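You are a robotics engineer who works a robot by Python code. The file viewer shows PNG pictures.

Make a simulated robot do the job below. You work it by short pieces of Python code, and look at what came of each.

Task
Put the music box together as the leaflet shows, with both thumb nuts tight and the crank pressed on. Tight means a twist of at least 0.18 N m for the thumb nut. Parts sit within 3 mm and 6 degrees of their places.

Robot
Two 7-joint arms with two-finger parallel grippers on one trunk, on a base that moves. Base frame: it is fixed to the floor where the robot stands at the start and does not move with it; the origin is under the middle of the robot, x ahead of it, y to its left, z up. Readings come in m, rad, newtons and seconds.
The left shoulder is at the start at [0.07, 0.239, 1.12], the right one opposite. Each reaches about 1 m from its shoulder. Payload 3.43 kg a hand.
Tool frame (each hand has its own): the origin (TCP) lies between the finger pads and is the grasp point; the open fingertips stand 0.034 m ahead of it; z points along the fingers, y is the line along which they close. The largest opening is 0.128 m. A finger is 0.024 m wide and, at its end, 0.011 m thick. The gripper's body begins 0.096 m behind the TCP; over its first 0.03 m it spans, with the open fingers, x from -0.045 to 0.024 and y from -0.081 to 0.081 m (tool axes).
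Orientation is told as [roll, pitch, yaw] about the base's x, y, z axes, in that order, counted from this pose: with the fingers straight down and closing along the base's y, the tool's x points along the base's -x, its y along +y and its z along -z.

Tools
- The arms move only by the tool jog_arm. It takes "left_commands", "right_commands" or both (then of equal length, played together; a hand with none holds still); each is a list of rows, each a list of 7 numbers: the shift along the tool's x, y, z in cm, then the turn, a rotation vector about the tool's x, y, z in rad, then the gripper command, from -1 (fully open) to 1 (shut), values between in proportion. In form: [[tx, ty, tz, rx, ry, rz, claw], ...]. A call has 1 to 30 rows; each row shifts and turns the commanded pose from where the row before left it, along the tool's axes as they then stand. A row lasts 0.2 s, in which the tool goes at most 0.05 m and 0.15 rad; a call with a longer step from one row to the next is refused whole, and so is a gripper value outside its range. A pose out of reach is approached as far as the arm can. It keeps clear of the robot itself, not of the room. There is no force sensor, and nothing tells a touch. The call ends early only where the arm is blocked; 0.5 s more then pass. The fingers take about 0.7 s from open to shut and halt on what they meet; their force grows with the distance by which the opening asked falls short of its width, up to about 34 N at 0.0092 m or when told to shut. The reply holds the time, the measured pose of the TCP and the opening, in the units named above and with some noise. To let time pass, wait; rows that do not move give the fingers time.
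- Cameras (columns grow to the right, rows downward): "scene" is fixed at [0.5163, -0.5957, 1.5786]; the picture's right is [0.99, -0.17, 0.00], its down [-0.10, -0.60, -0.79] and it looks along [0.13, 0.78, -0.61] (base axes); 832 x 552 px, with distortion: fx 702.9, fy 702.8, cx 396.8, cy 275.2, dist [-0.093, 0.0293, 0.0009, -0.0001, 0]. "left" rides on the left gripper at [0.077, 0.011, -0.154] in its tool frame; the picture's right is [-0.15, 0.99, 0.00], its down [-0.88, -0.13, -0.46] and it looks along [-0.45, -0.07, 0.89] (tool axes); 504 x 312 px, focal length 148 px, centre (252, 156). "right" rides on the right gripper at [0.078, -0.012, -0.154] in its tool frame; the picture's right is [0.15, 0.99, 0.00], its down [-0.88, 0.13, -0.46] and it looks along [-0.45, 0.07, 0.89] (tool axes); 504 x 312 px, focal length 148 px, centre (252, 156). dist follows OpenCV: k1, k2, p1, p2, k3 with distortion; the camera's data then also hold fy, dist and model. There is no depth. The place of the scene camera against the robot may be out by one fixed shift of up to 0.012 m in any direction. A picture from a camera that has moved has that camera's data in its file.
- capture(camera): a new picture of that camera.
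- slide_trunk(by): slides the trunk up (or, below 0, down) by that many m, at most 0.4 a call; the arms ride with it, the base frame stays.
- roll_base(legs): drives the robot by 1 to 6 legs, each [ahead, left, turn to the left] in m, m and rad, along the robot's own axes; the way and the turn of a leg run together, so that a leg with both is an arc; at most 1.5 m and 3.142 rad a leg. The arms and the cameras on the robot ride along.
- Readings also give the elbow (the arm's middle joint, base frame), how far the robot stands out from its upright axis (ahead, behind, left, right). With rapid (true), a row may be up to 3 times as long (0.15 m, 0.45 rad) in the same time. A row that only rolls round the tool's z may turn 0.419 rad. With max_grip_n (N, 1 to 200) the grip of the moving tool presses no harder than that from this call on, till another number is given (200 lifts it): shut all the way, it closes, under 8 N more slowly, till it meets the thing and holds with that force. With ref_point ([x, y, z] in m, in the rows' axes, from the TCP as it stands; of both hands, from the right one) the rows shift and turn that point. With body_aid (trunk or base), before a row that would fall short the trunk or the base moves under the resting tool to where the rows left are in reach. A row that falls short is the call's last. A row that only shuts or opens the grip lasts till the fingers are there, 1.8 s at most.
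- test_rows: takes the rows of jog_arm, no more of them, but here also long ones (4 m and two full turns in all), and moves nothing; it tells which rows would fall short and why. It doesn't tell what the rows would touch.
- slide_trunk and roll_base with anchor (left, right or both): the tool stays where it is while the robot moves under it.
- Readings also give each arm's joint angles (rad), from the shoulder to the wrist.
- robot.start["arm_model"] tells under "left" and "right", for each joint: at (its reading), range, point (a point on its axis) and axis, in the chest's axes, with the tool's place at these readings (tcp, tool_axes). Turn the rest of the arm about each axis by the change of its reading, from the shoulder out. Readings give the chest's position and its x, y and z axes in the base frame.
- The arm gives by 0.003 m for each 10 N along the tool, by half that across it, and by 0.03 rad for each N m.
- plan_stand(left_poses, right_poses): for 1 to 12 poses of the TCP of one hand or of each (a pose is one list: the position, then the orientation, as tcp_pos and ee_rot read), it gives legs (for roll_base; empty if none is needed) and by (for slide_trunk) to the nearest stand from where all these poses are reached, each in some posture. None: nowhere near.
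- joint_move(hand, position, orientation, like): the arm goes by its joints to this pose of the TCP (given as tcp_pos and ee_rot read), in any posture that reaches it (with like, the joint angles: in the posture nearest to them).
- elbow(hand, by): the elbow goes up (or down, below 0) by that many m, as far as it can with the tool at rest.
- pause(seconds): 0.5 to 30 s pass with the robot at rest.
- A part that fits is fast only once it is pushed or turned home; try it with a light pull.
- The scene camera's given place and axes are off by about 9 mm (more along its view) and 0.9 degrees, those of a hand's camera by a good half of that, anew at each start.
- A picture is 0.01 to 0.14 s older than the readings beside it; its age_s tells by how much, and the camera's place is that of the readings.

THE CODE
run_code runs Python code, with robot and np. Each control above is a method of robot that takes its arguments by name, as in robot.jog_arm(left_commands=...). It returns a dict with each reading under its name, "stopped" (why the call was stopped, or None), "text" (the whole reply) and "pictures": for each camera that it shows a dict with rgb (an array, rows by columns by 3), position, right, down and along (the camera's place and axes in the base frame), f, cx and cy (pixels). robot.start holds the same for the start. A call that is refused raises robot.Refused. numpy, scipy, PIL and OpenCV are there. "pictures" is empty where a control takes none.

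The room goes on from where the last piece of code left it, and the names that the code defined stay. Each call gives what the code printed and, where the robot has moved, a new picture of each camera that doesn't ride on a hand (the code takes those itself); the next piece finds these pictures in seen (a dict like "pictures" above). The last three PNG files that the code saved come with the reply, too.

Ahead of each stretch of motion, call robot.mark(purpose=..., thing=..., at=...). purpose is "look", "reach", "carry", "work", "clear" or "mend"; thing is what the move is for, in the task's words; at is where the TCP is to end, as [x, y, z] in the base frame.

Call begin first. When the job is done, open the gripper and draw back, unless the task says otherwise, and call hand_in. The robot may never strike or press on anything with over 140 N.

Request:
begin()

```text
The code runs in /workdir/runs/start0.
clock: 0.0
left_tcp_pos: [0.3962, 0.4816, 1.201]
left_ee_rot: [-0.001, 0.0, 0.002]
left_grip_width: 0.1282
left_joint angles: [0.094, 2.178, 0.274, 1.866, 2.264, -1.702, 0.401]
left_elbow: [0.0804, 0.5853, 1.3713]
right_tcp_pos: [0.3628, 0.0055, 1.2042]
right_ee_rot: [-0.001, 0.002, -0.001]
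right_grip_width: 0.1279
right_joint angles: [2.346, 0.298, -1.492, 1.93, -0.773, 1.58, -1.475]
right_elbow: [0.3677, -0.3352, 1.4136]
trunk travel left (down, up): [-0.6, 0.34]
robot x, y, heading: [-0.0032, 0.0014, -0.001]
stands out: [0.45, 0.299, 0.674, 0.393]
chest position: [0.002, 0.0022, 1.119]
chest axes: [[1.0, 0.0, -0.0026], [0.0, 1.0, -0.0016], [0.0026, 0.0016, 1.0]]
at 0 s; pictures: scene
```

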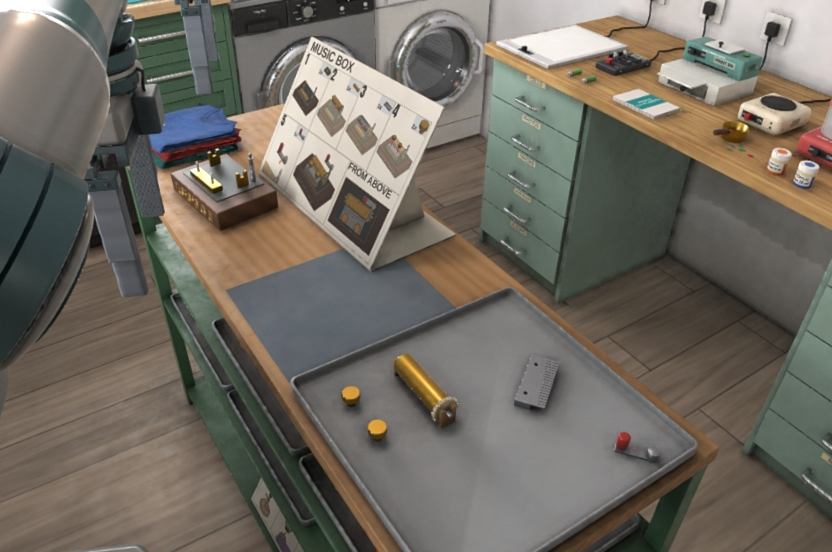

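```python
import cv2, json
from PIL import Image
print({k:(v if k not in ('pictures',) else None) for k,v in robot.start.items()})
def save(p,name,scale=1,box=None):
    im=p['rgb']
    if box: im=im[box[1]:box[3],box[0]:box[2]]
    im=cv2.resize(im,None,fx=scale,fy=scale,interpolation=cv2.INTER_CUBIC)
    Image.fromarray(im).save(name)
P={}
for c in ['scene','left','right']:
    r=robot.capture(camera=c)
    P[c]=r['pictures'][c]
    print({k:v for k,v in P[c].items() if k!='rgb'})
save(P['scene'],'s.png',4,(240,20,470,290))
save(P['left'],'l.png',2)
save(P['right'],'r.png',2)
```

```text
{'stopped': None, 'text': 'clock: 0.0\nleft_tcp_pos: [0.3962, 0.4816, 1.201]\nleft_ee_rot: [-0.001, 0.0, 0.002]\nleft_grip_width: 0.1282\nleft_joint angles: [0.094, 2.178, 0.274, 1.866, 2.264, -1.702, 0.401]\nleft_elbow: [0.0804, 0.5853, 1.3713]\nright_tcp_pos: [0.3628, 0.0055, 1.2042]\nright_ee_rot: [-0.001, 0.002, -0.001]\nright_grip_width: 0.1279\nright_joint angles: [2.346, 0.298, -1.492, 1.93, -0.773, 1.58, -1.475]\nright_elbow: [0.3677, -0.3352, 1.4136]\ntrunk travel left (down, up): [-0.6, 0.34]\nrobot x, y, heading: [-0.0032, 0.0014, -0.001]\nstands out: [0.45, 0.299, 0.674, 0.393]\nchest position: [0.002, 0.0022, 1.119]\nchest axes: [[1.0, 0.0, -0.0026], [0.0, 1.0, -0.0016], [0.0026, 0.0016, 1.0]]', 'clock': 0.0, 'left_tcp_pos': [0.3962, 0.4816, 1.201], 'left_ee_rot': [-0.001, 0.0, 0.002], 'left_grip_width': 0.1282, 'left_joint angles': [0.094, 2.178, 0.274, 1.866, 2.264, -1.702, 0.401], 'left_elbow': [0.0804, 0.5853, 1.3713], 'right_tcp_pos': [0.3628, 0.0055, 1.2042], 'right_ee_rot': [-0.001, 0.002, -0.001], 'right_grip_width': 0.1279, 'right_joint angles': [2.346, 0.298, -1.492, 1.93, -0.773, 1.58, -1.475], 'right_elbow': [0.3677, -0.3352, 1.4136], 'trunk travel left (down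, up)': [-0.6, 0.34], 'robot x, y, heading': [-0.0032, 0.0014, -0.001], 'stands out': [0.45, 0.299, 0.674, 0.393], 'chest position': [0.002, 0.0022, 1.119], 'chest axes': [[1.0, 0.0, -0.0026], [0.0, 1.0, -0.0016], [0.0026, 0.0016, 1.0]], 'pictures': None, 'arm_model': {'left': {'at': [0.09338, 2.17852, 0.27454, 1.86558, 2.26404, -1.70222, 0.40177], 'range': [[-1.15192, 2.96706], [-0.40143, 2.56563], [-2.56563, 2.56563], [0.03491, 2.51327], [-2.86234, 2.86234], [-2.00713, 2.00713], [-3.00197, 3.00197]], 'point': [[0.0671, 0.1615, 0.0008], [0.0671, 0.2376, 0.0009], [0.0601, 0.343, 0.0741], [0.0742, 0.5839, 0.2552], [0.1797, 0.5663, 0.2905], [0.3885, 0.4778, 0.3213], [0.3887, 0.4779, 0.2663]], 'axis': [[0.0, -1.0, -0.0016], [0.9954, -0.0001, 0.0958], [0.0547, -0.82, -0.5697], [0.3456, 0.5509, -0.7597], [-0.9123, 0.3868, -0.1345], [-0.3899, -0.9209, -0.004], [-0.0047, -0.0023, 1.0]], 'slides': [False, False, False, False, False, False, False], 'tcp': [0.3896, 0.4783, 0.0853], 'tool_axes': [[-1.0, -0.0012, -0.0047], [-0.0012, 1.0, 0.0023], [0.0047, 0.0023, -1.0]]}, 'right': {'at': [2.34485, 0.29915, -1.49261, 1.93033, -0.77248, 1.5797, -1.4755], 'range': [[-1.15192, 2.96706], [-0.40143, 2.56563], [-2.56563, 2.56563], [0.03491, 2.51327], [-2.86234, 2.86234], [-2.00713, 2.00713], [-3.00197, 3.00197]], 'point': [[0.0671, -0.1651, 0.0003], [0.0671, -0.2412, 0.0001], [0.1547, -0.2793, 0.0862], [0.3641, -0.3369, 0.2955], [0.3765, -0.2277, 0.3201], [0.3548, 0.0001, 0.3226], [0.355, 0.0002, 0.2676]], 'axis': [[0.0, -1.0, -0.0016], [0.7009, 0.0011, -0.7132], [0.6816, -0.2958, 0.6693], [-0.7152, -0.0758, 0.6948], [-0.095, 0.9954, 0.0108], [-0.9955, -0.0949, -0.0044], [0.0042, 0.0023, -1.0]], 'slides': [False, False, False, False, False, False, False], 'tcp': [0.3558, 0.0006, 0.0866], 'tool_axes':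 [[-1.0, 0.0002, -0.0042], [0.0001, 1.0, 0.0023], [0.0042, 0.0023, -1.0]]}}}
{'position': array([ 0.5163, -0.5957,  1.5786]), 'right': array([ 0.9863, -0.1652,  0.    ]), 'down': array([-0.1004, -0.5995, -0.7941]), 'along': array([ 0.1312,  0.7832, -0.6078]), 'f': 702.9, 'cx': 396.8, 'cy': 275.2, 'fy': 702.8, 'dist': array([-0.093 ,  0.0293,  0.0009, -0.0001,  0.    ]), 'model': 'radial', 'age_s': 0.074}
{'position': array([0.3187, 0.4942, 1.3544]), 'right': array([ 1.456e-01,  9.893e-01, -3.000e-04]), 'down': array([ 0.8806, -0.1295,  0.4557]), 'along': array([ 0.4509, -0.0667, -0.8901]), 'f': 147.9, 'cx': 252.0, 'cy': 156.0, 'age_s': 0.028}
{'position': array([ 0.2844, -0.007 ,  1.3582]), 'right': array([-0.146 ,  0.9892, -0.001 ]), 'down': array([0.8811, 0.1304, 0.4545]), 'along': array([ 0.4497,  0.0655, -0.8907]), 'f': 147.9, 'cx': 252.0, 'cy': 156.0, 'age_s': 0.05}
at 0 s; pictures: s.png, l.png, r.png
```

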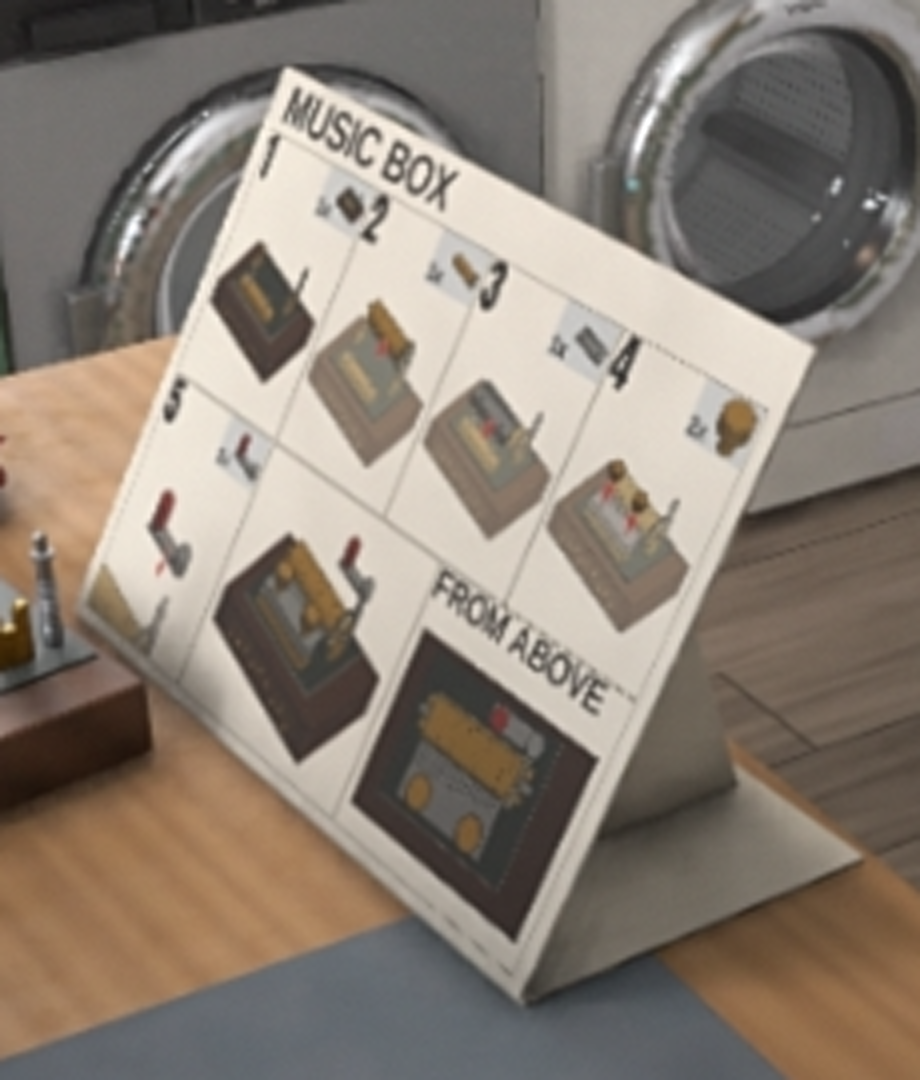

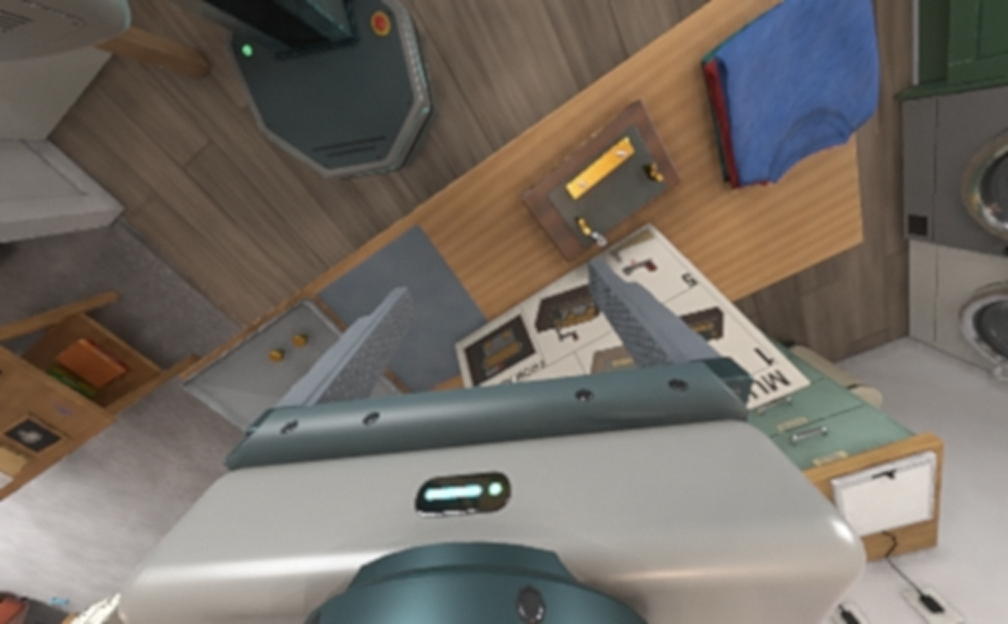

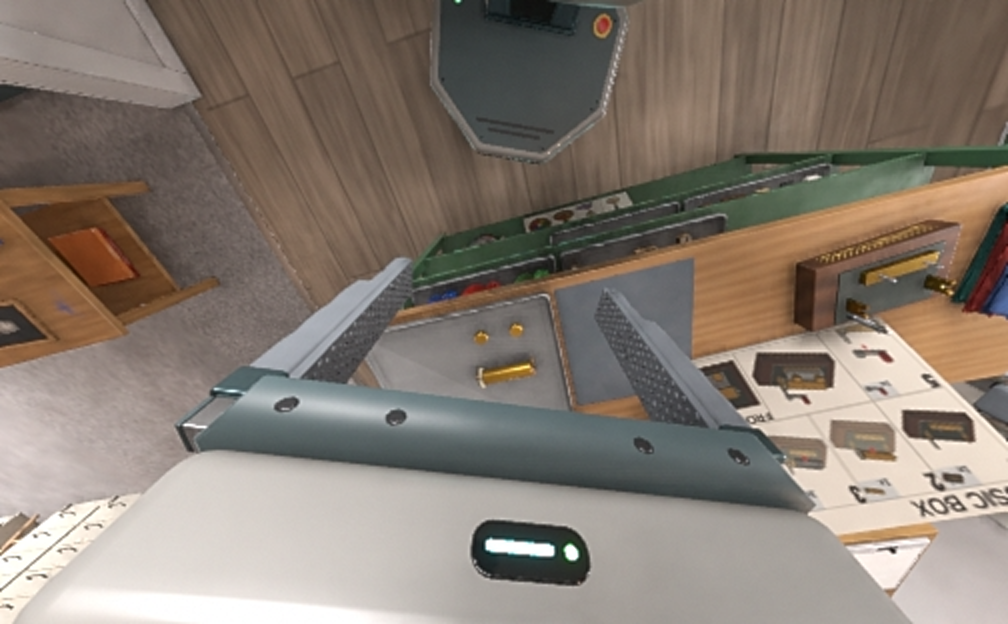

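```python
def cap(c,n=6):
    ps=[robot.capture(camera=c)['pictures'][c] for i in range(n)]
    p=dict(ps[-1]); p['rgb']=np.clip(np.mean([q['rgb'].astype(float) for q in ps],0)+.5,0,255).astype(np.uint8)
    for k in ['position','right','down','along']: p[k]=np.mean([q[k] for q in ps],0)
    return p
S0=cap('scene',12); L0=cap('left'); R0=cap('right')
# rectify leaflet
src=np.float32([[311,37],[444,106],[371,271],[260,174]])
W,H=1500,1100
M=cv2.getPerspectiveTransform(src,np.float32([[0,0],[W,0],[W,H],[0,H]]))
im=cv2.warpPerspective(S0['rgb'],M,(W,H),flags=cv2.INTER_LANCZOS4)
Image.fromarray(im).save('leaf.png')
save(S0,'base.png',8,(160,130,290,240))
save(S0,'parts.png',4,(320,335,680,480))
```

```text
at 0 s; pictures: leaf.png, base.png, parts.png
```

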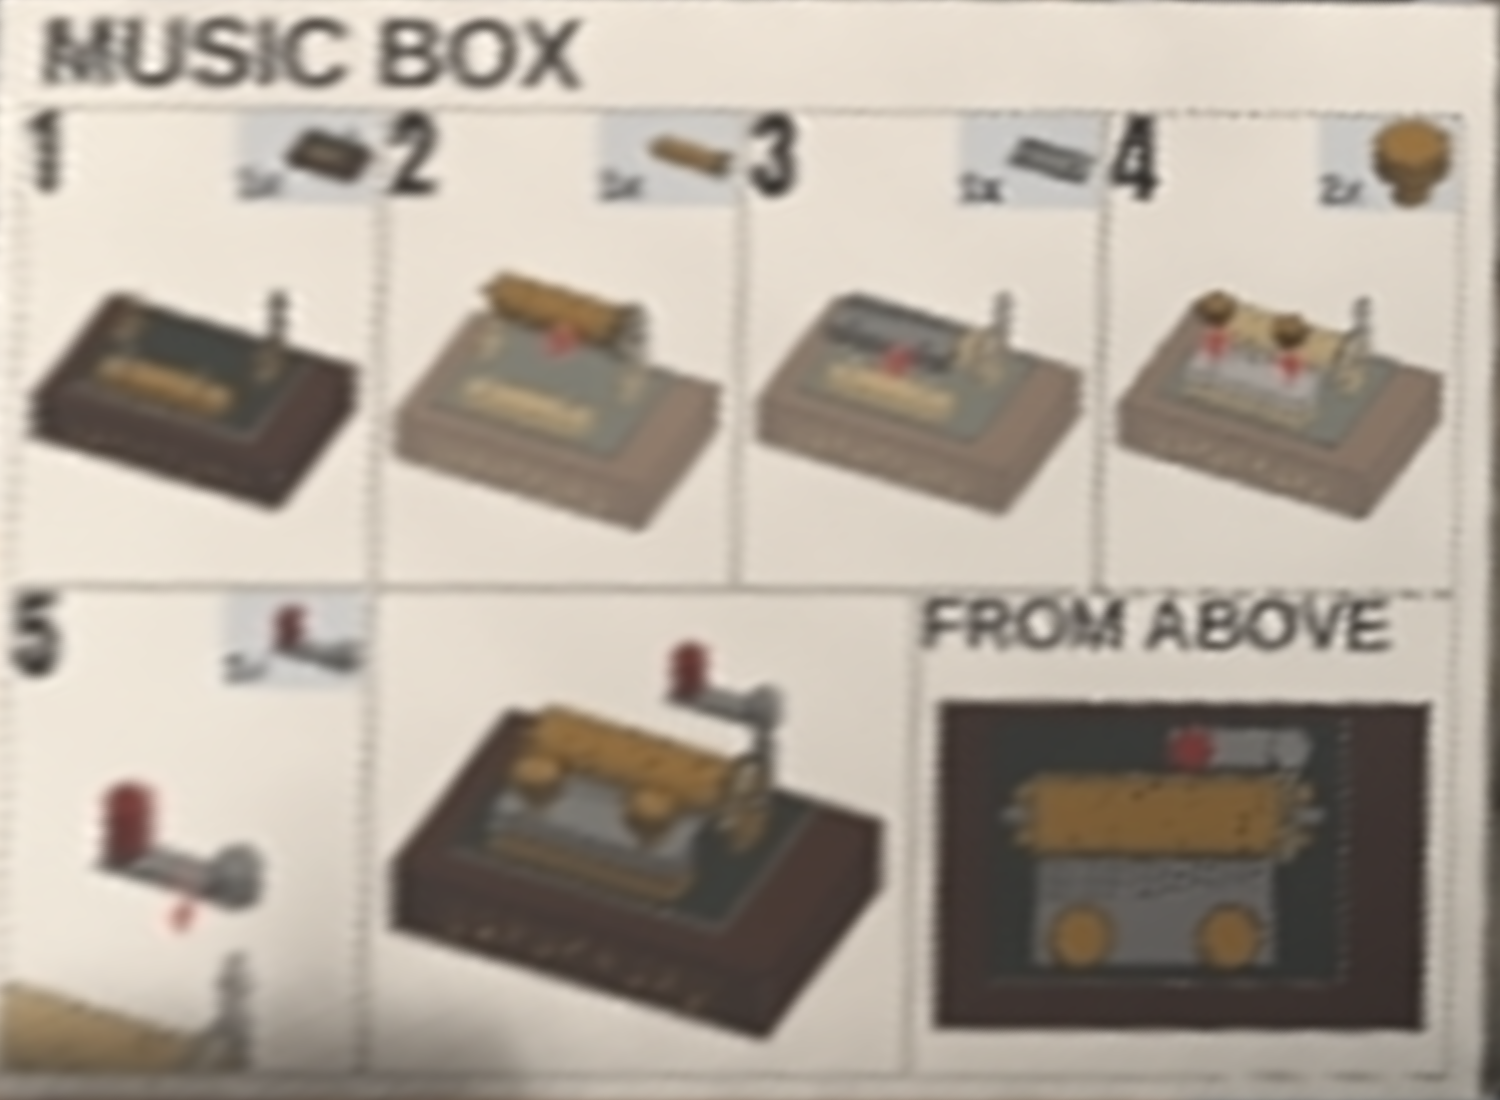

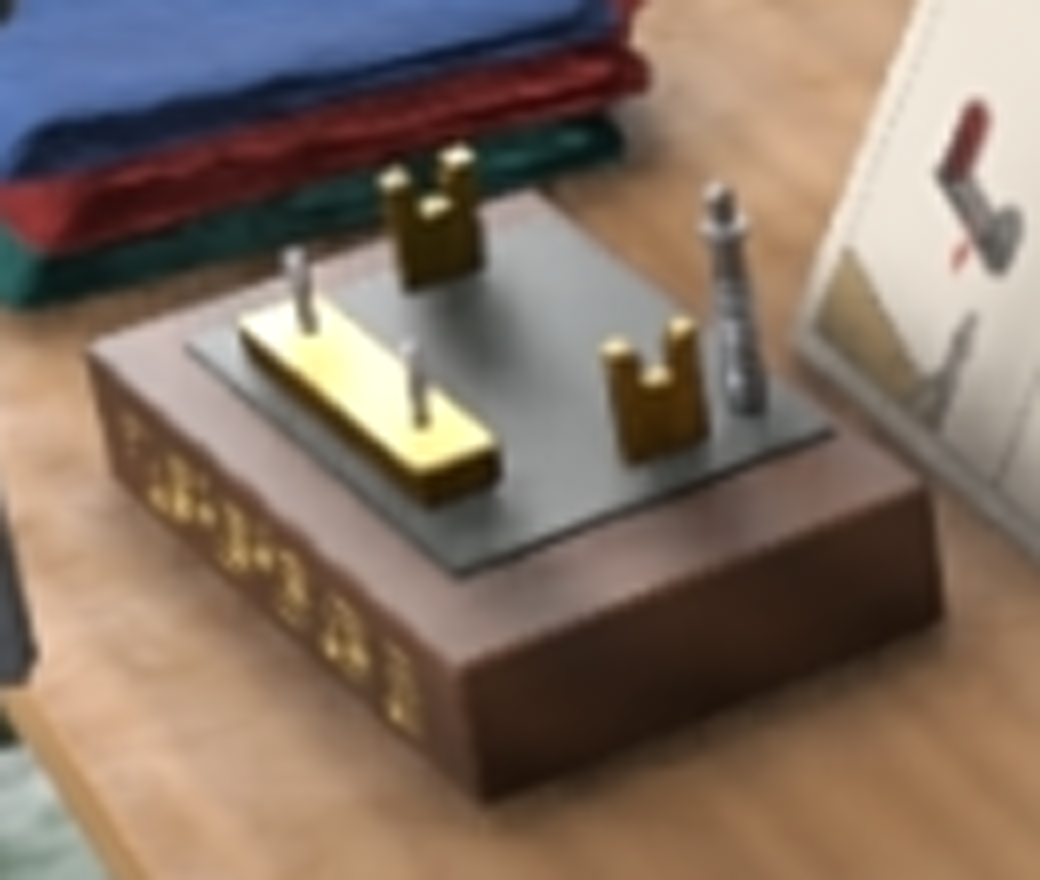

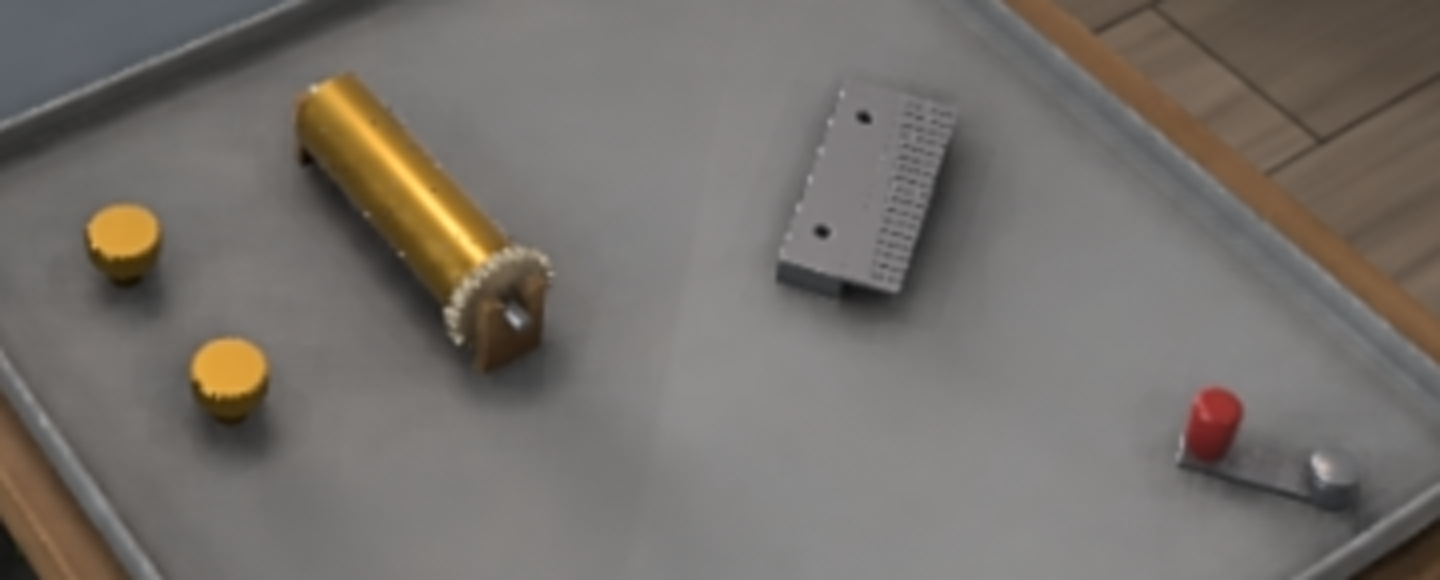

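```python
from scipy.spatial.transform import Rotation as Rot
from scipy.optimize import least_squares
np.set_printoptions(precision=4,suppress=True,linewidth=160)
def camR(p):
    R=np.array([p['right'],p['down'],p['along']],float)
    u,s,vt=np.linalg.svd(R); return u@vt
def Kof(p): return np.array([[p['f'],0,p['cx']],[0,p.get('fy',p['f']),p['cy']],[0,0,1.]])
def ray(p,uv):
    d=p.get('dist',np.zeros(5))
    n=cv2.undistortPoints(np.array([[uv]],float),Kof(p),np.array(d,float))[0,0]
    v=camR(p).T@np.array([n[0],n[1],1]); return np.array(p['position']),v/np.linalg.norm(v)
def onz(p,uv,z):
    o,v=ray(p,uv); return o+v*(z-o[2])/v[2]
def proj(p,X):
    X=np.atleast_2d(np.array(X,float)); c=(X-p['position'])@camR(p).T
    uv,_=cv2.projectPoints(c,np.zeros(3),np.zeros(3),Kof(p),np.array(p.get('dist',np.zeros(5)),float))
    return uv[:,0]
def tri(obs):
    A=np.zeros((3,3));b=np.zeros(3)
    for p,uv in obs:
        o,v=ray(p,uv);M=np.eye(3)-np.outer(v,v);A+=M;b+=M@o
    X=np.linalg.solve(A,b)
    return X,[np.round(proj(p,X)[0]-uv,1) for p,uv in obs]
def zoom(p,name,box,scale,pts=None,grid=10,lines=None,gamma=1):
    im=p['rgb'][box[1]:box[3],box[0]:box[2]]
    if gamma!=1: im=(255*(im/255.)**gamma).astype(np.uint8)
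    im=cv2.resize(im,None,fx=scale,fy=scale,interpolation=cv2.INTER_CUBIC).copy()
    T=lambda q:(int(round((q[0]-box[0]+.5)*scale-.5)),int(round((q[1]-box[1]+.5)*scale-.5)))
    if grid:
        for u in range((box[0]//grid+1)*grid,box[2],grid):
            x=T((u,0))[0]; cv2.line(im,(x,0),(x,8),(0,255,255),1); cv2.putText(im,str(u),(x-12,20),0,.38,(0,255,255),1)
            for v in range((box[1]//grid+1)*grid,box[3],grid): cv2.circle(im,T((u,v)),1,(0,255,255),-1)
        for v in range((box[1]//grid+1)*grid,box[3],grid):
            y=T((0,v))[1]; cv2.line(im,(0,y),(8,y),(0,255,255),1); cv2.putText(im,str(v),(10,y+4),0,.38,(0,255,255),1)
    if pts is not None:
        for q in pts: cv2.drawMarker(im,T(q),(255,0,255),cv2.MARKER_CROSS,9,1)
    if lines is not None:
        for l in lines:
            for a,b in zip(l[:-1],l[1:]): cv2.line(im,T(a),T(b),(0,255,0),1,cv2.LINE_AA)
    Image.fromarray(im).save(name)
zoom(L0,'l.png',(250,40,350,140),10)
zoom(R0,'r.png',(385,95,495,180),10)
zoom(R0,'r2.png',(200,120,360,215),7)
```

```text
at 0 s; pictures: l.png, r.png, r2.png
```

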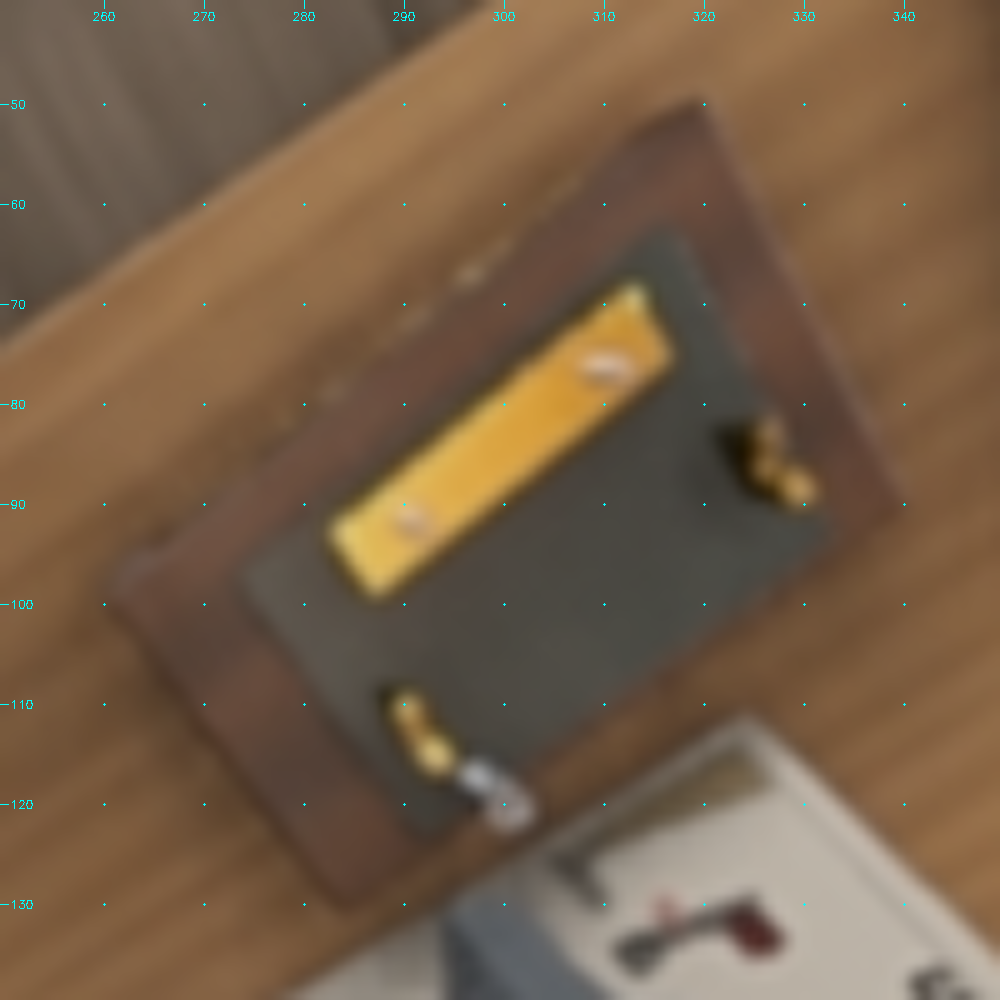

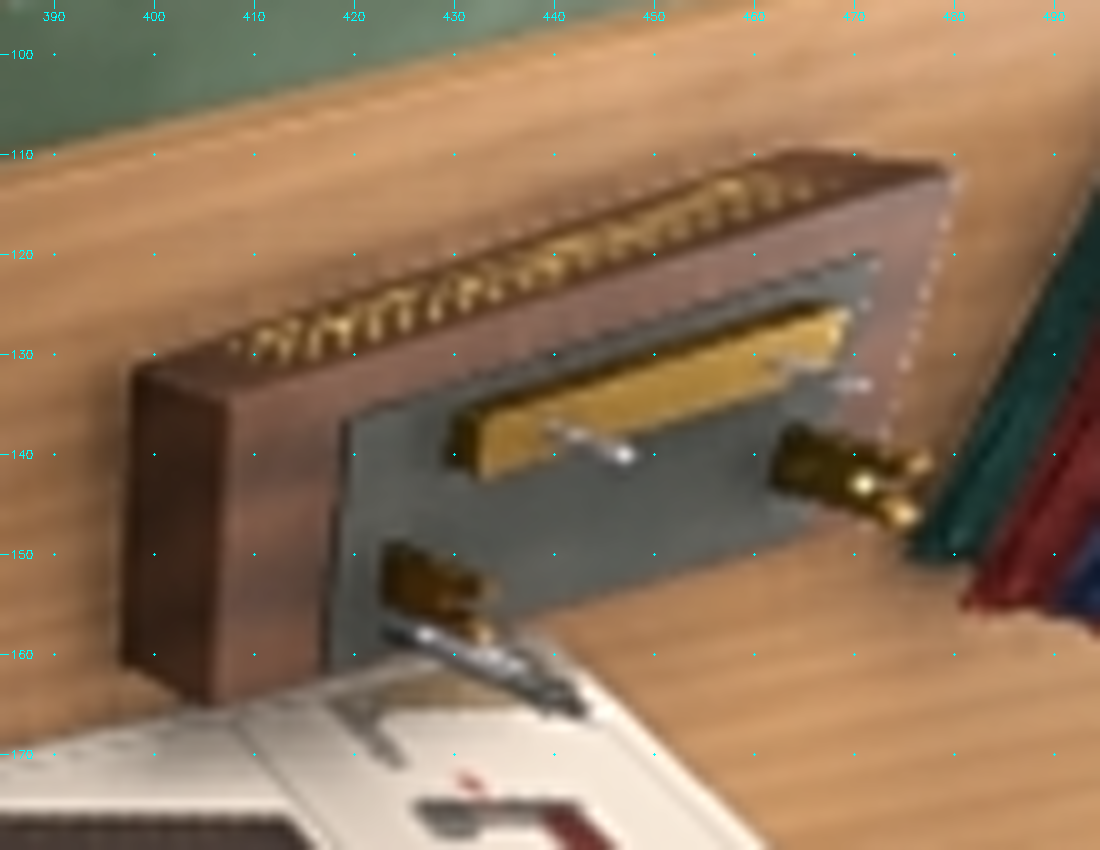

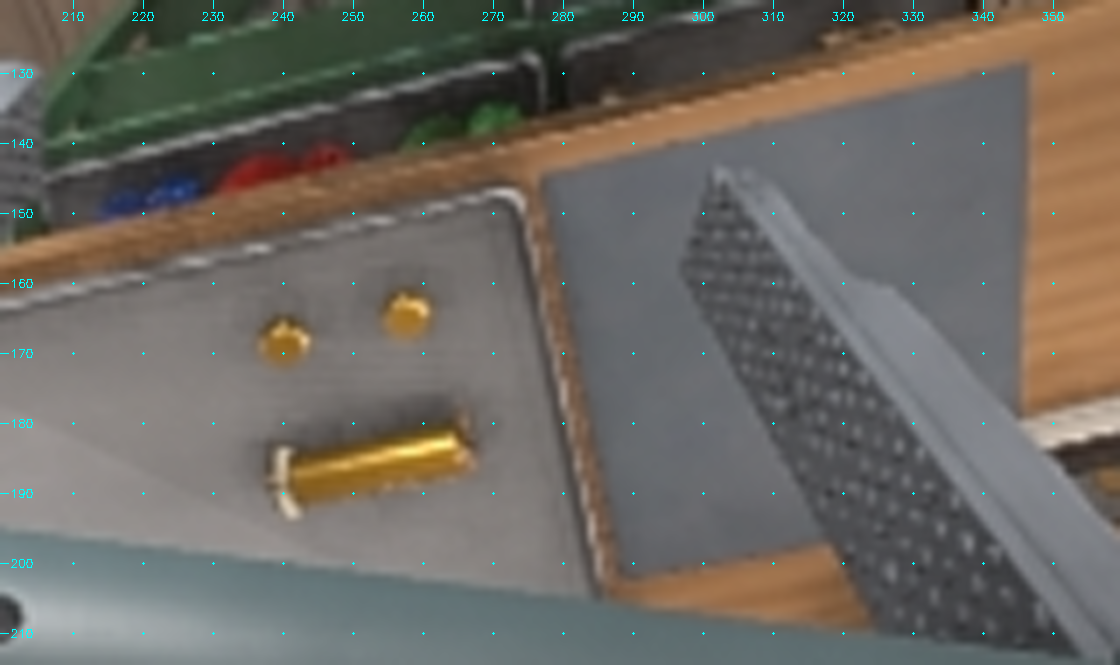

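```python
def zs(x,y,box=(160,130),s=8): return (box[0]+(x+.5)/s-.5,box[1]+(y+.5)/s-.5)
def zl(x,y): return zs(x,y,(250,40),10)
def zr(x,y): return zs(x,y,(385,95),10)
def zr2(x,y): return zs(x,y,(200,120),7)
def zp(x,y): return zs(x,y,(320,335),4)
pts={
'box_FR':[(S0,zs(462,672)),(L0,zl(108,595)),(R0,zr(230,400))],
'box_FL':[(S0,zs(86,350)),(L0,zl(700,95)),(R0,zr(958,172))],
'box_BR':[(S0,zs(928,482)),(L0,zl(340,915)),(R0,zr(215,707))],
'box_BL':[(S0,zs(535,190)),(L0,zl(910,497))],
'box_FRb':[(S0,zs(484,803)),(R0,zr(135,370))],
'box_BRb':[(S0,zs(945,617)),(R0,zr(122,662))],
'pl_FR':[(S0,zs(458,570)),(L0,zl(238,572)),(R0,zr(348,420))],
'pl_FL':[(S0,zs(187,345)),(L0,zl(668,225)),(R0,zr(882,255))],
'studR':[(S0,zs(410,348)),(L0,zl(415,523)),(R0,zr(625,455))],
'studL':[(S0,zs(294,256)),(L0,zl(620,367)),(R0,zr(862,384))],
'shaft':[(S0,zs(718,190)),(L0,zl(512,812)),(R0,zr(582,708))],
'fRf':[(S0,zs(617,348)),(L0,zl(407,708)),(R0,zr(487,590))],
'fRb':[(S0,zs(682,326)),(L0,zl(436,755)),(R0,zr(483,632))],
'fLf':[(S0,zs(394,178)),(L0,zl(770,432)),(R0,zr(920,463))],
'fLb':[(S0,zs(457,155)),(L0,zl(797,487)),(R0,zr(905,513))],
'nut1':[(S0,zp(124,228)),(R0,zr2(408,317)),(L0,(150.2,169.7))],
'nut2':[(S0,zp(230,364)),(R0,zr2(285,344)),(L0,(138,177.3))],
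'mat1':[(S0,(227,290)),(R0,zr2(1028,62)),(L0,(208.5,112.5))],
'gear':[(S0,zp(500,290)),(R0,zr2(285,482))],
'leafBL':[(S0,zs(795,345)),(L0,zl(748,712)),(R0,zr(545,630))],
}
G={}
for k,o in pts.items():
    X,e=tri(o);G[k]=X;print(k,X,e)
```

```text
box_FR [0.3693 0.512  0.9005] [array([-2.2,  0.4]), array([ 0.4, -0.3]), array([-1. ,  1.3])]
box_FL [0.2726 0.6711 0.907 ] [array([-1.8, -0.4]), array([ 0.6, -1.2]), array([-2.7,  1.7])]
box_BR [0.475  0.5738 0.9028] [array([-2.6,  0.5]), array([0.6, 0.1]), array([-1.2,  1. ])]
box_BL [0.3802 0.7349 0.9053] [array([-1.8,  0.7]), array([0.3, 1.4])]
box_FRb [0.3694 0.5287 0.8528] [array([-0.6,  0.8]), array([0.3, 0.5])]
box_BRb [0.479  0.5938 0.8522] [array([-0.3,  0.7]), array([0.3, 0.3])]
pl_FR [0.3683 0.5488 0.9052] [array([-1.8,  0.4]), array([ 0.3, -0.2]), array([-0.8,  1. ])]
pl_FL [0.2985 0.6635 0.9103] [array([-1.7, -0.5]), array([ 0.6, -1.6]), array([-2.9,  1.8])]
studR [0.3599 0.5907 0.942 ] [array([-2.4,  0.1]), array([0.6, 0.1]), array([-1.6,  1.1])]
studL [0.3305 0.6411 0.9427] [array([-2.1, -0.1]), array([ 0.6, -0.4]), array([-2.1,  1.3])]
shaft [0.4332 0.6094 0.9641] [array([-2.7,  1.2]), array([0.7, 0.5]), array([-0.8,  1.1])]
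fRf [0.4074 0.5883 0.9377] [array([-2.3,  0.5]), array([0.5, 0.3]), array([-1. ,  0.8])]
fRb [0.4216 0.5962 0.9379] [array([-2.7,  0.4]), array([0.7, 0.4]), array([-1.4,  0.9])]
fLf [0.3509 0.6797 0.9414] [array([-2.7,  0.1]), array([ 0.8, -0.3]), array([-2.4,  1.5])]
fLb [0.3656 0.6874 0.9421] [array([-2.9,  0.2]), array([0.8, 0.1]), array([-2.3,  1.3])]
nut1 [0.5635 0.0607 0.8745] [array([0.5, 2.5]), array([1.2, 0.4]), array([-0.8,  0.1])]
nut2 [ 0.5903 -0.0035  0.8743] [array([0.4, 2.5]), array([1.1, 0.3]), array([-0.8,  0.2])]
mat1 [0.3877 0.3394 0.8571] [array([-0.6,  0.5]), array([-0.3,  1.3]), array([-0.2, -1.1])]
gear [0.6781 0.0038 0.8864] [array([-1.3,  1.8]), array([0.3, 0.7])]
leafBL [0.4397 0.7128 0.8689] [array([-3.1, -0.4]), array([1. , 0.4]), array([-2.5,  0.7])]
at 0 s; pictures: none, as the robot has not moved
```

```python
r=robot.capture(camera='left'); print(r.keys()); print(r['text'])
ps=[robot.capture(camera='left')['pictures']['left'] for i in range(10)]
print(np.std([p['position'] for p in ps],0),np.std([p['along'] for p in ps],0),np.std([p['right'] for p in ps],0))
print(np.mean([p['position'] for p in ps],0))
zt=0.86
for n,uv in dict(edge1=(160,215),edge2=(380,548),tblcorner=(717,449),leafBR=(371,270),matFL=(227,290),trayFL=(291,381),trayBL=(513,289),trayBR=(699,447),shirt1=(160,168),shirt2=(238,150)).items(): print(n,onz(S0,uv,zt))
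for n,uv in dict(comb=zp(860,180),crankknob=zp(1217,405),crankhub=zp(1333,468)).items(): print(n,onz(S0,uv,zt+.015),onz(S0,uv,zt+.03))
print('leafTL',tri([(S0,(311,37)),(L0,(405,192))]))
for z in (0.1,0.2,0.3): print(z,[onz(R0,(u/2,v/2),z)[:2] for u,v in [(475,152),(542,162),(604,112),(432,85),(628,20)]])
try: print(robot.test_rows(left_commands=[[0,0,0,0,0,0,-1]]))
except Exception as e: print(e)
print([m for m in dir(robot) if not m.startswith('_')])
zoom(S0,'a.png',(380,340,480,440),10)
zoom(S0,'b.png',(495,340,580,425),12)
zoom(S0,'c.png',(600,420,680,475),14)
```

```text
dict_keys(['stopped', 'text', 'taken', 'pictures'])
taken
[0. 0. 0.] [0. 0. 0.] [0. 0. 0.]
[0.3187 0.4942 1.3544]
edge1 [0.2548 0.5929 0.86  ]
edge2 [ 0.5693 -0.1649  0.86  ]
tblcorner [ 1.0192 -0.103   0.86  ]
leafBR [0.6306 0.3518 0.86  ]
matFL [0.3892 0.337  0.86  ]
trayFL [0.4837 0.1128 0.86  ]
trayBL [0.8537 0.2619 0.86  ]
trayBR [ 0.9973 -0.0956  0.86  ]
shirt1 [0.2351 0.7854 0.86  ]
shirt2 [0.3999 0.8386 0.86  ]
comb [0.8172 0.0447 0.875 ] [0.8108 0.031  0.89  ]
crankknob [ 0.8993 -0.0713  0.875 ] [ 0.8912 -0.0824  0.89  ]
crankhub [ 0.9253 -0.1018  0.875 ] [ 0.9166 -0.1123  0.89  ]
leafTL (array([0.5737, 0.7819, 1.1169]), [array([-1. ,  2.2]), array([2. , 2.1])])
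0.1 [array([ 0.2705, -0.12  ]), array([0.2666, 0.1349]), array([0.0793, 0.3203]), array([ 0.0906, -0.2866]), array([-0.1675,  0.323 ])]
0.2 [array([ 0.2716, -0.111 ]), array([0.2681, 0.1236]), array([0.0956, 0.2943]), array([ 0.106 , -0.2644]), array([-0.1316,  0.2968])]
0.3 [array([ 0.2727, -0.102 ]), array([0.2695, 0.1123]), array([0.1119, 0.2683]), array([ 0.1214, -0.2422]), array([-0.0957,  0.2706])]
{'stopped': None, 'text': 'every row is in reach', 'every row is in reach': '', 'pictures': {}}
['Refused', 'start']
at 0 s; pictures: scene, a.png, b.png, c.png
```

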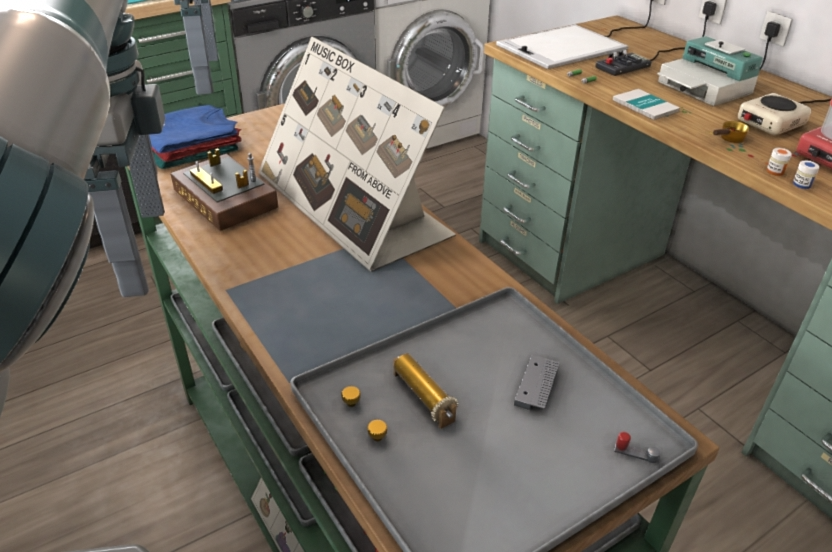

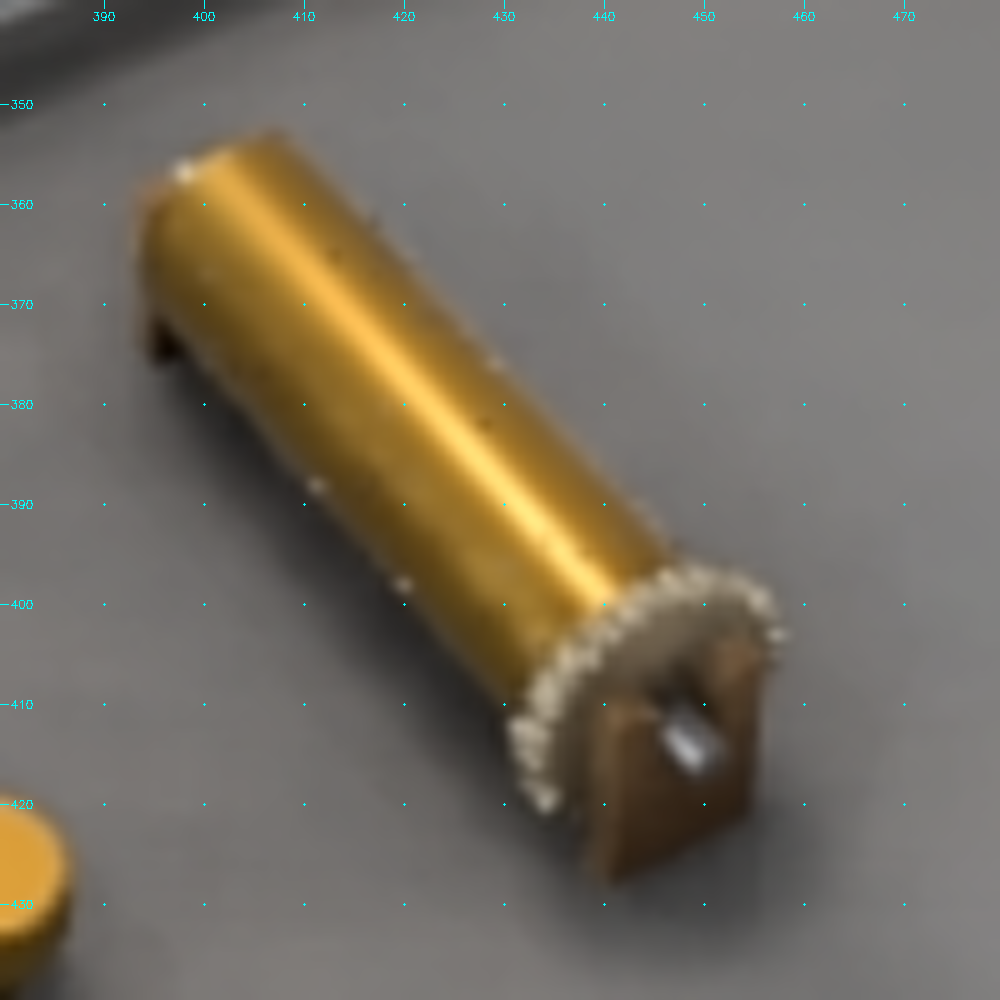

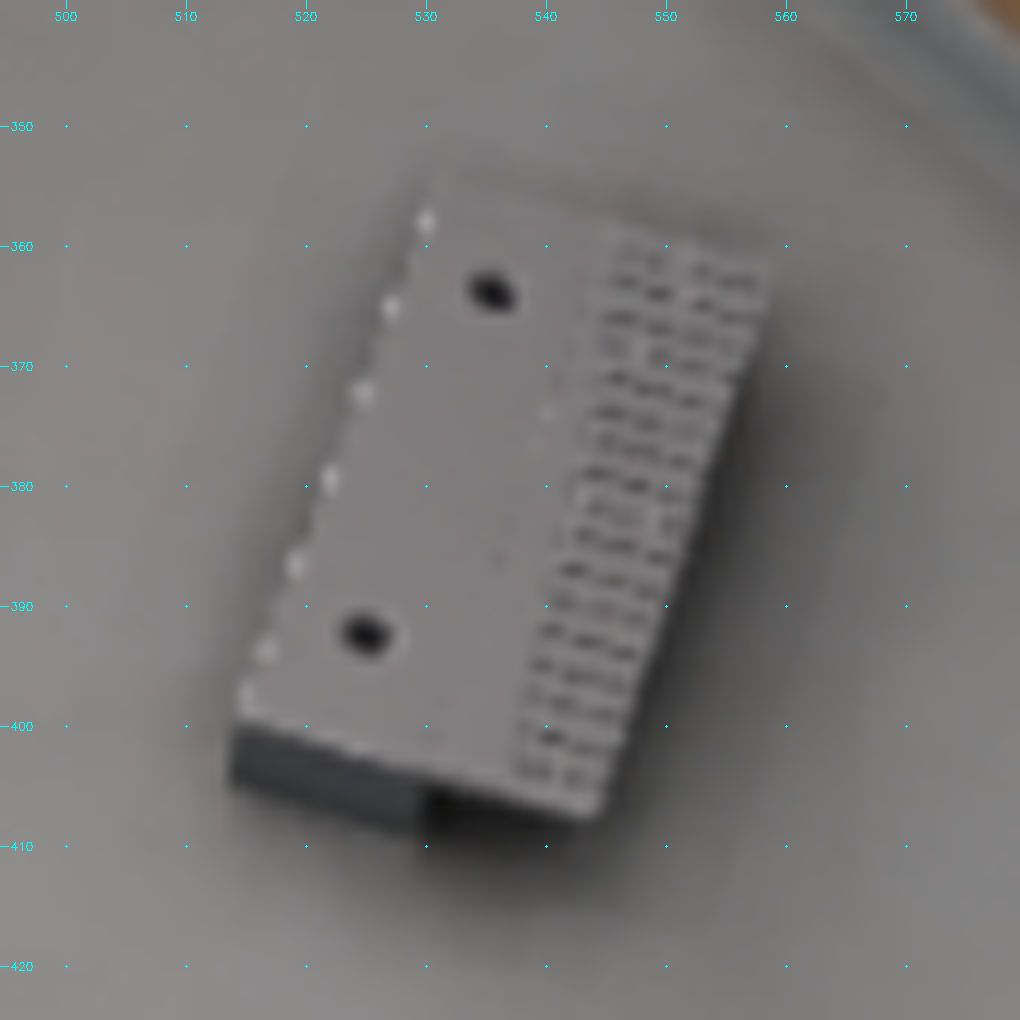

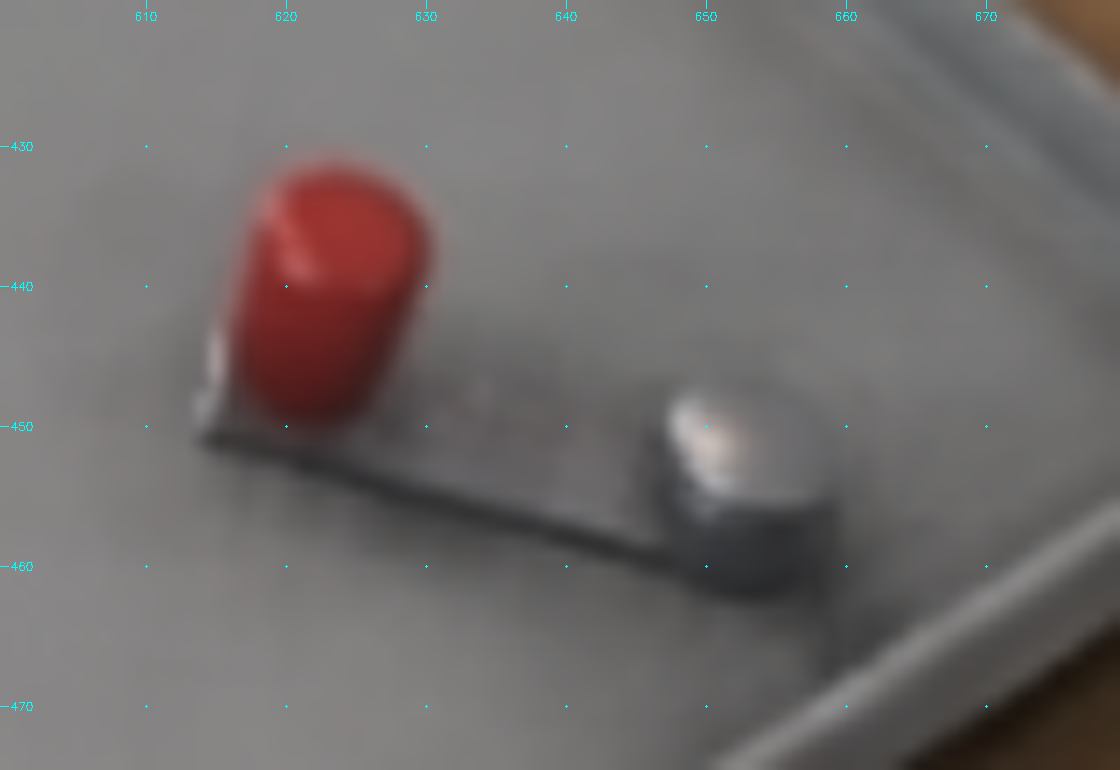

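```python
R_DOWN=np.diag([-1.,1,-1])
def Rrpy(rpy): return Rot.from_euler('xyz',rpy).as_matrix()@R_DOWN
def rpy_of(R): return Rot.from_matrix(R@R_DOWN).as_euler('xyz')
def Ryaw(deg): return Rrpy([0,0,np.radians(deg)])
AM=robot.start['arm_model']
def fk(hand,q,full=False):
    m=AM[hand];R=np.eye(3);t=np.zeros(3);pts=[]
    for i in range(7):
        a=np.array(m['axis'][i]);a=a/np.linalg.norm(a);p=np.array(m['point'][i])
        pts.append(R@p+t)
        Ri=Rot.from_rotvec(a*(q[i]-m['at'][i])).as_matrix();ti=p-Ri@p
        t=R@ti+t;R=R@Ri
    out=(R@np.array(m['tcp'])+t,R@np.array(m['tool_axes']).T)
    return out+(np.array(pts),) if full else out
def ik(hand,pos,R,chest,q0,w=0.02):
    rg=np.array(AM[hand]['range'])
    def f(q):
        p,Rq=fk(hand,q);return np.r_[(p+chest-pos)*10,Rot.from_matrix(Rq@R.T).as_rotvec()*3,(q-q0)*w]
    s=least_squares(f,np.clip(q0,rg[:,0]+.01,rg[:,1]-.01),bounds=(rg[:,0],rg[:,1]));return s.x,np.linalg.norm(s.fun[:3])/10
poses=[[0.66,0.055,0.91,0,0,np.radians(-68)],[0.385,0.64,0.95,0,0,np.radians(-58)],[0.81,0.045,0.90,0,0,np.radians(-30)],[0.345,0.615,0.96,0,0,np.radians(31)],[0.92,-0.11,0.9,0,0,np.radians(-40)],[0.92,-0.11,1.0,0,0,np.radians(-40)],[0.433,0.61,1.0,0,0,np.radians(-58)]]
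print(robot.plan_stand(left_poses=[list(map(float,p)) for p in poses])['text'])
q=np.array(AM['left']['at'])
for p in poses:
    q,e=ik('left',np.array(p[:3]),Rrpy(p[3:]),np.array([0.177,-0.165,1.119]),q);print(q,round(e,4),fk('left',q,True)[2][3]+[0.177,-0.165,1.119])
nrm=np.array([.924,.383,0])
print('cab',onz(R0,(100,50),0),onz(R0,(0,48),0),'sidetable',onz(R0,(108,141),0),onz(R0,(73,93),0.45))
for z in(0.1,0.2,0.3):print('cart',z,[round(onz(R0,uv,z)@nrm,3) for uv in [(222,117),(368,78)]],[round(onz(S0,uv,z)@nrm,3) for uv in [(188,402),(262,545)]])
# nominal hand-eye from the camera data
tp=np.array(robot.start['left_tcp_pos']);tR=Rrpy(robot.start['left_ee_rot'])
HE_t=tR.T@(L0['position']-tp);HE_R=camR(L0)@tR;print(HE_t,HE_R)
def fing(w): return [np.array([[sx*.012,sy*w/2,z] for sx,z in [(1,-.02),(1,.034),(-1,.034),(-1,-.02)]]) for sy in(-1,1)]
ln=[proj(L0,f@tR.T+tp) for f in fing(.128)]
zoom(L0,'a.png',(150,125,230,205),12,lines=ln)
zoom(L0,'b.png',(275,115,355,195),12,lines=ln)
```

```text
legs: [[0.225, -0.15, 0.0], [0.0, 0.0, -0.262]]
by: 0.1
[-0.842   2.5426  0.6559  2.1881  1.882  -0.9094  0.0152] 0.0 [0.5331 0.2974 1.3449]
[ 0.4005  2.2112 -1.1375  1.5805  2.258  -1.0366 -1.6834] 0.0 [0.1656 0.4335 1.3396]
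[-1.1519  2.5656  0.9553  1.6822  1.9045 -1.1694  0.4061] 0.0038 [0.5929 0.2834 1.256 ]
[-1.1519  1.0575  1.6342  1.7117  1.4154 -2.0071  0.1264] 0.0054 [0.0771 0.4619 1.0479]
[-1.1519  2.5656  1.0369  1.6952  1.8687 -0.9728  0.2869] 0.1264 [0.5927 0.2822 1.2583]
[-1.1519  2.5656  1.2274  1.6192  1.8927 -1.1859  0.2706] 0.11 [0.5917 0.28   1.264 ]
[-1.1519  1.2547  1.6289  1.6219  1.4557 -2.0071 -1.3079] 0.0088 [0.15   0.49   1.0804]
cab [ 0.2489 -1.1744  0.    ] [ 0.3456 -1.9151  0.    ] sidetable [ 1.0137 -1.329   0.    ] [ 0.4949 -1.0026  0.45  ]
cart 0.1 [np.float64(0.463), np.float64(0.456)] [np.float64(0.461), np.float64(0.459)]
cart 0.2 [np.float64(0.447), np.float64(0.441)] [np.float64(0.446), np.float64(0.445)]
cart 0.3 [np.float64(0.431), np.float64(0.425)] [np.float64(0.432), np.float64(0.43)]
[ 0.0775  0.0126 -0.1534] [[-0.1476  0.989  -0.0007]
 [-0.8804 -0.1317 -0.4556]
 [-0.4507 -0.0667  0.8902]]
at 0 s; pictures: scene, a.png, b.png
```

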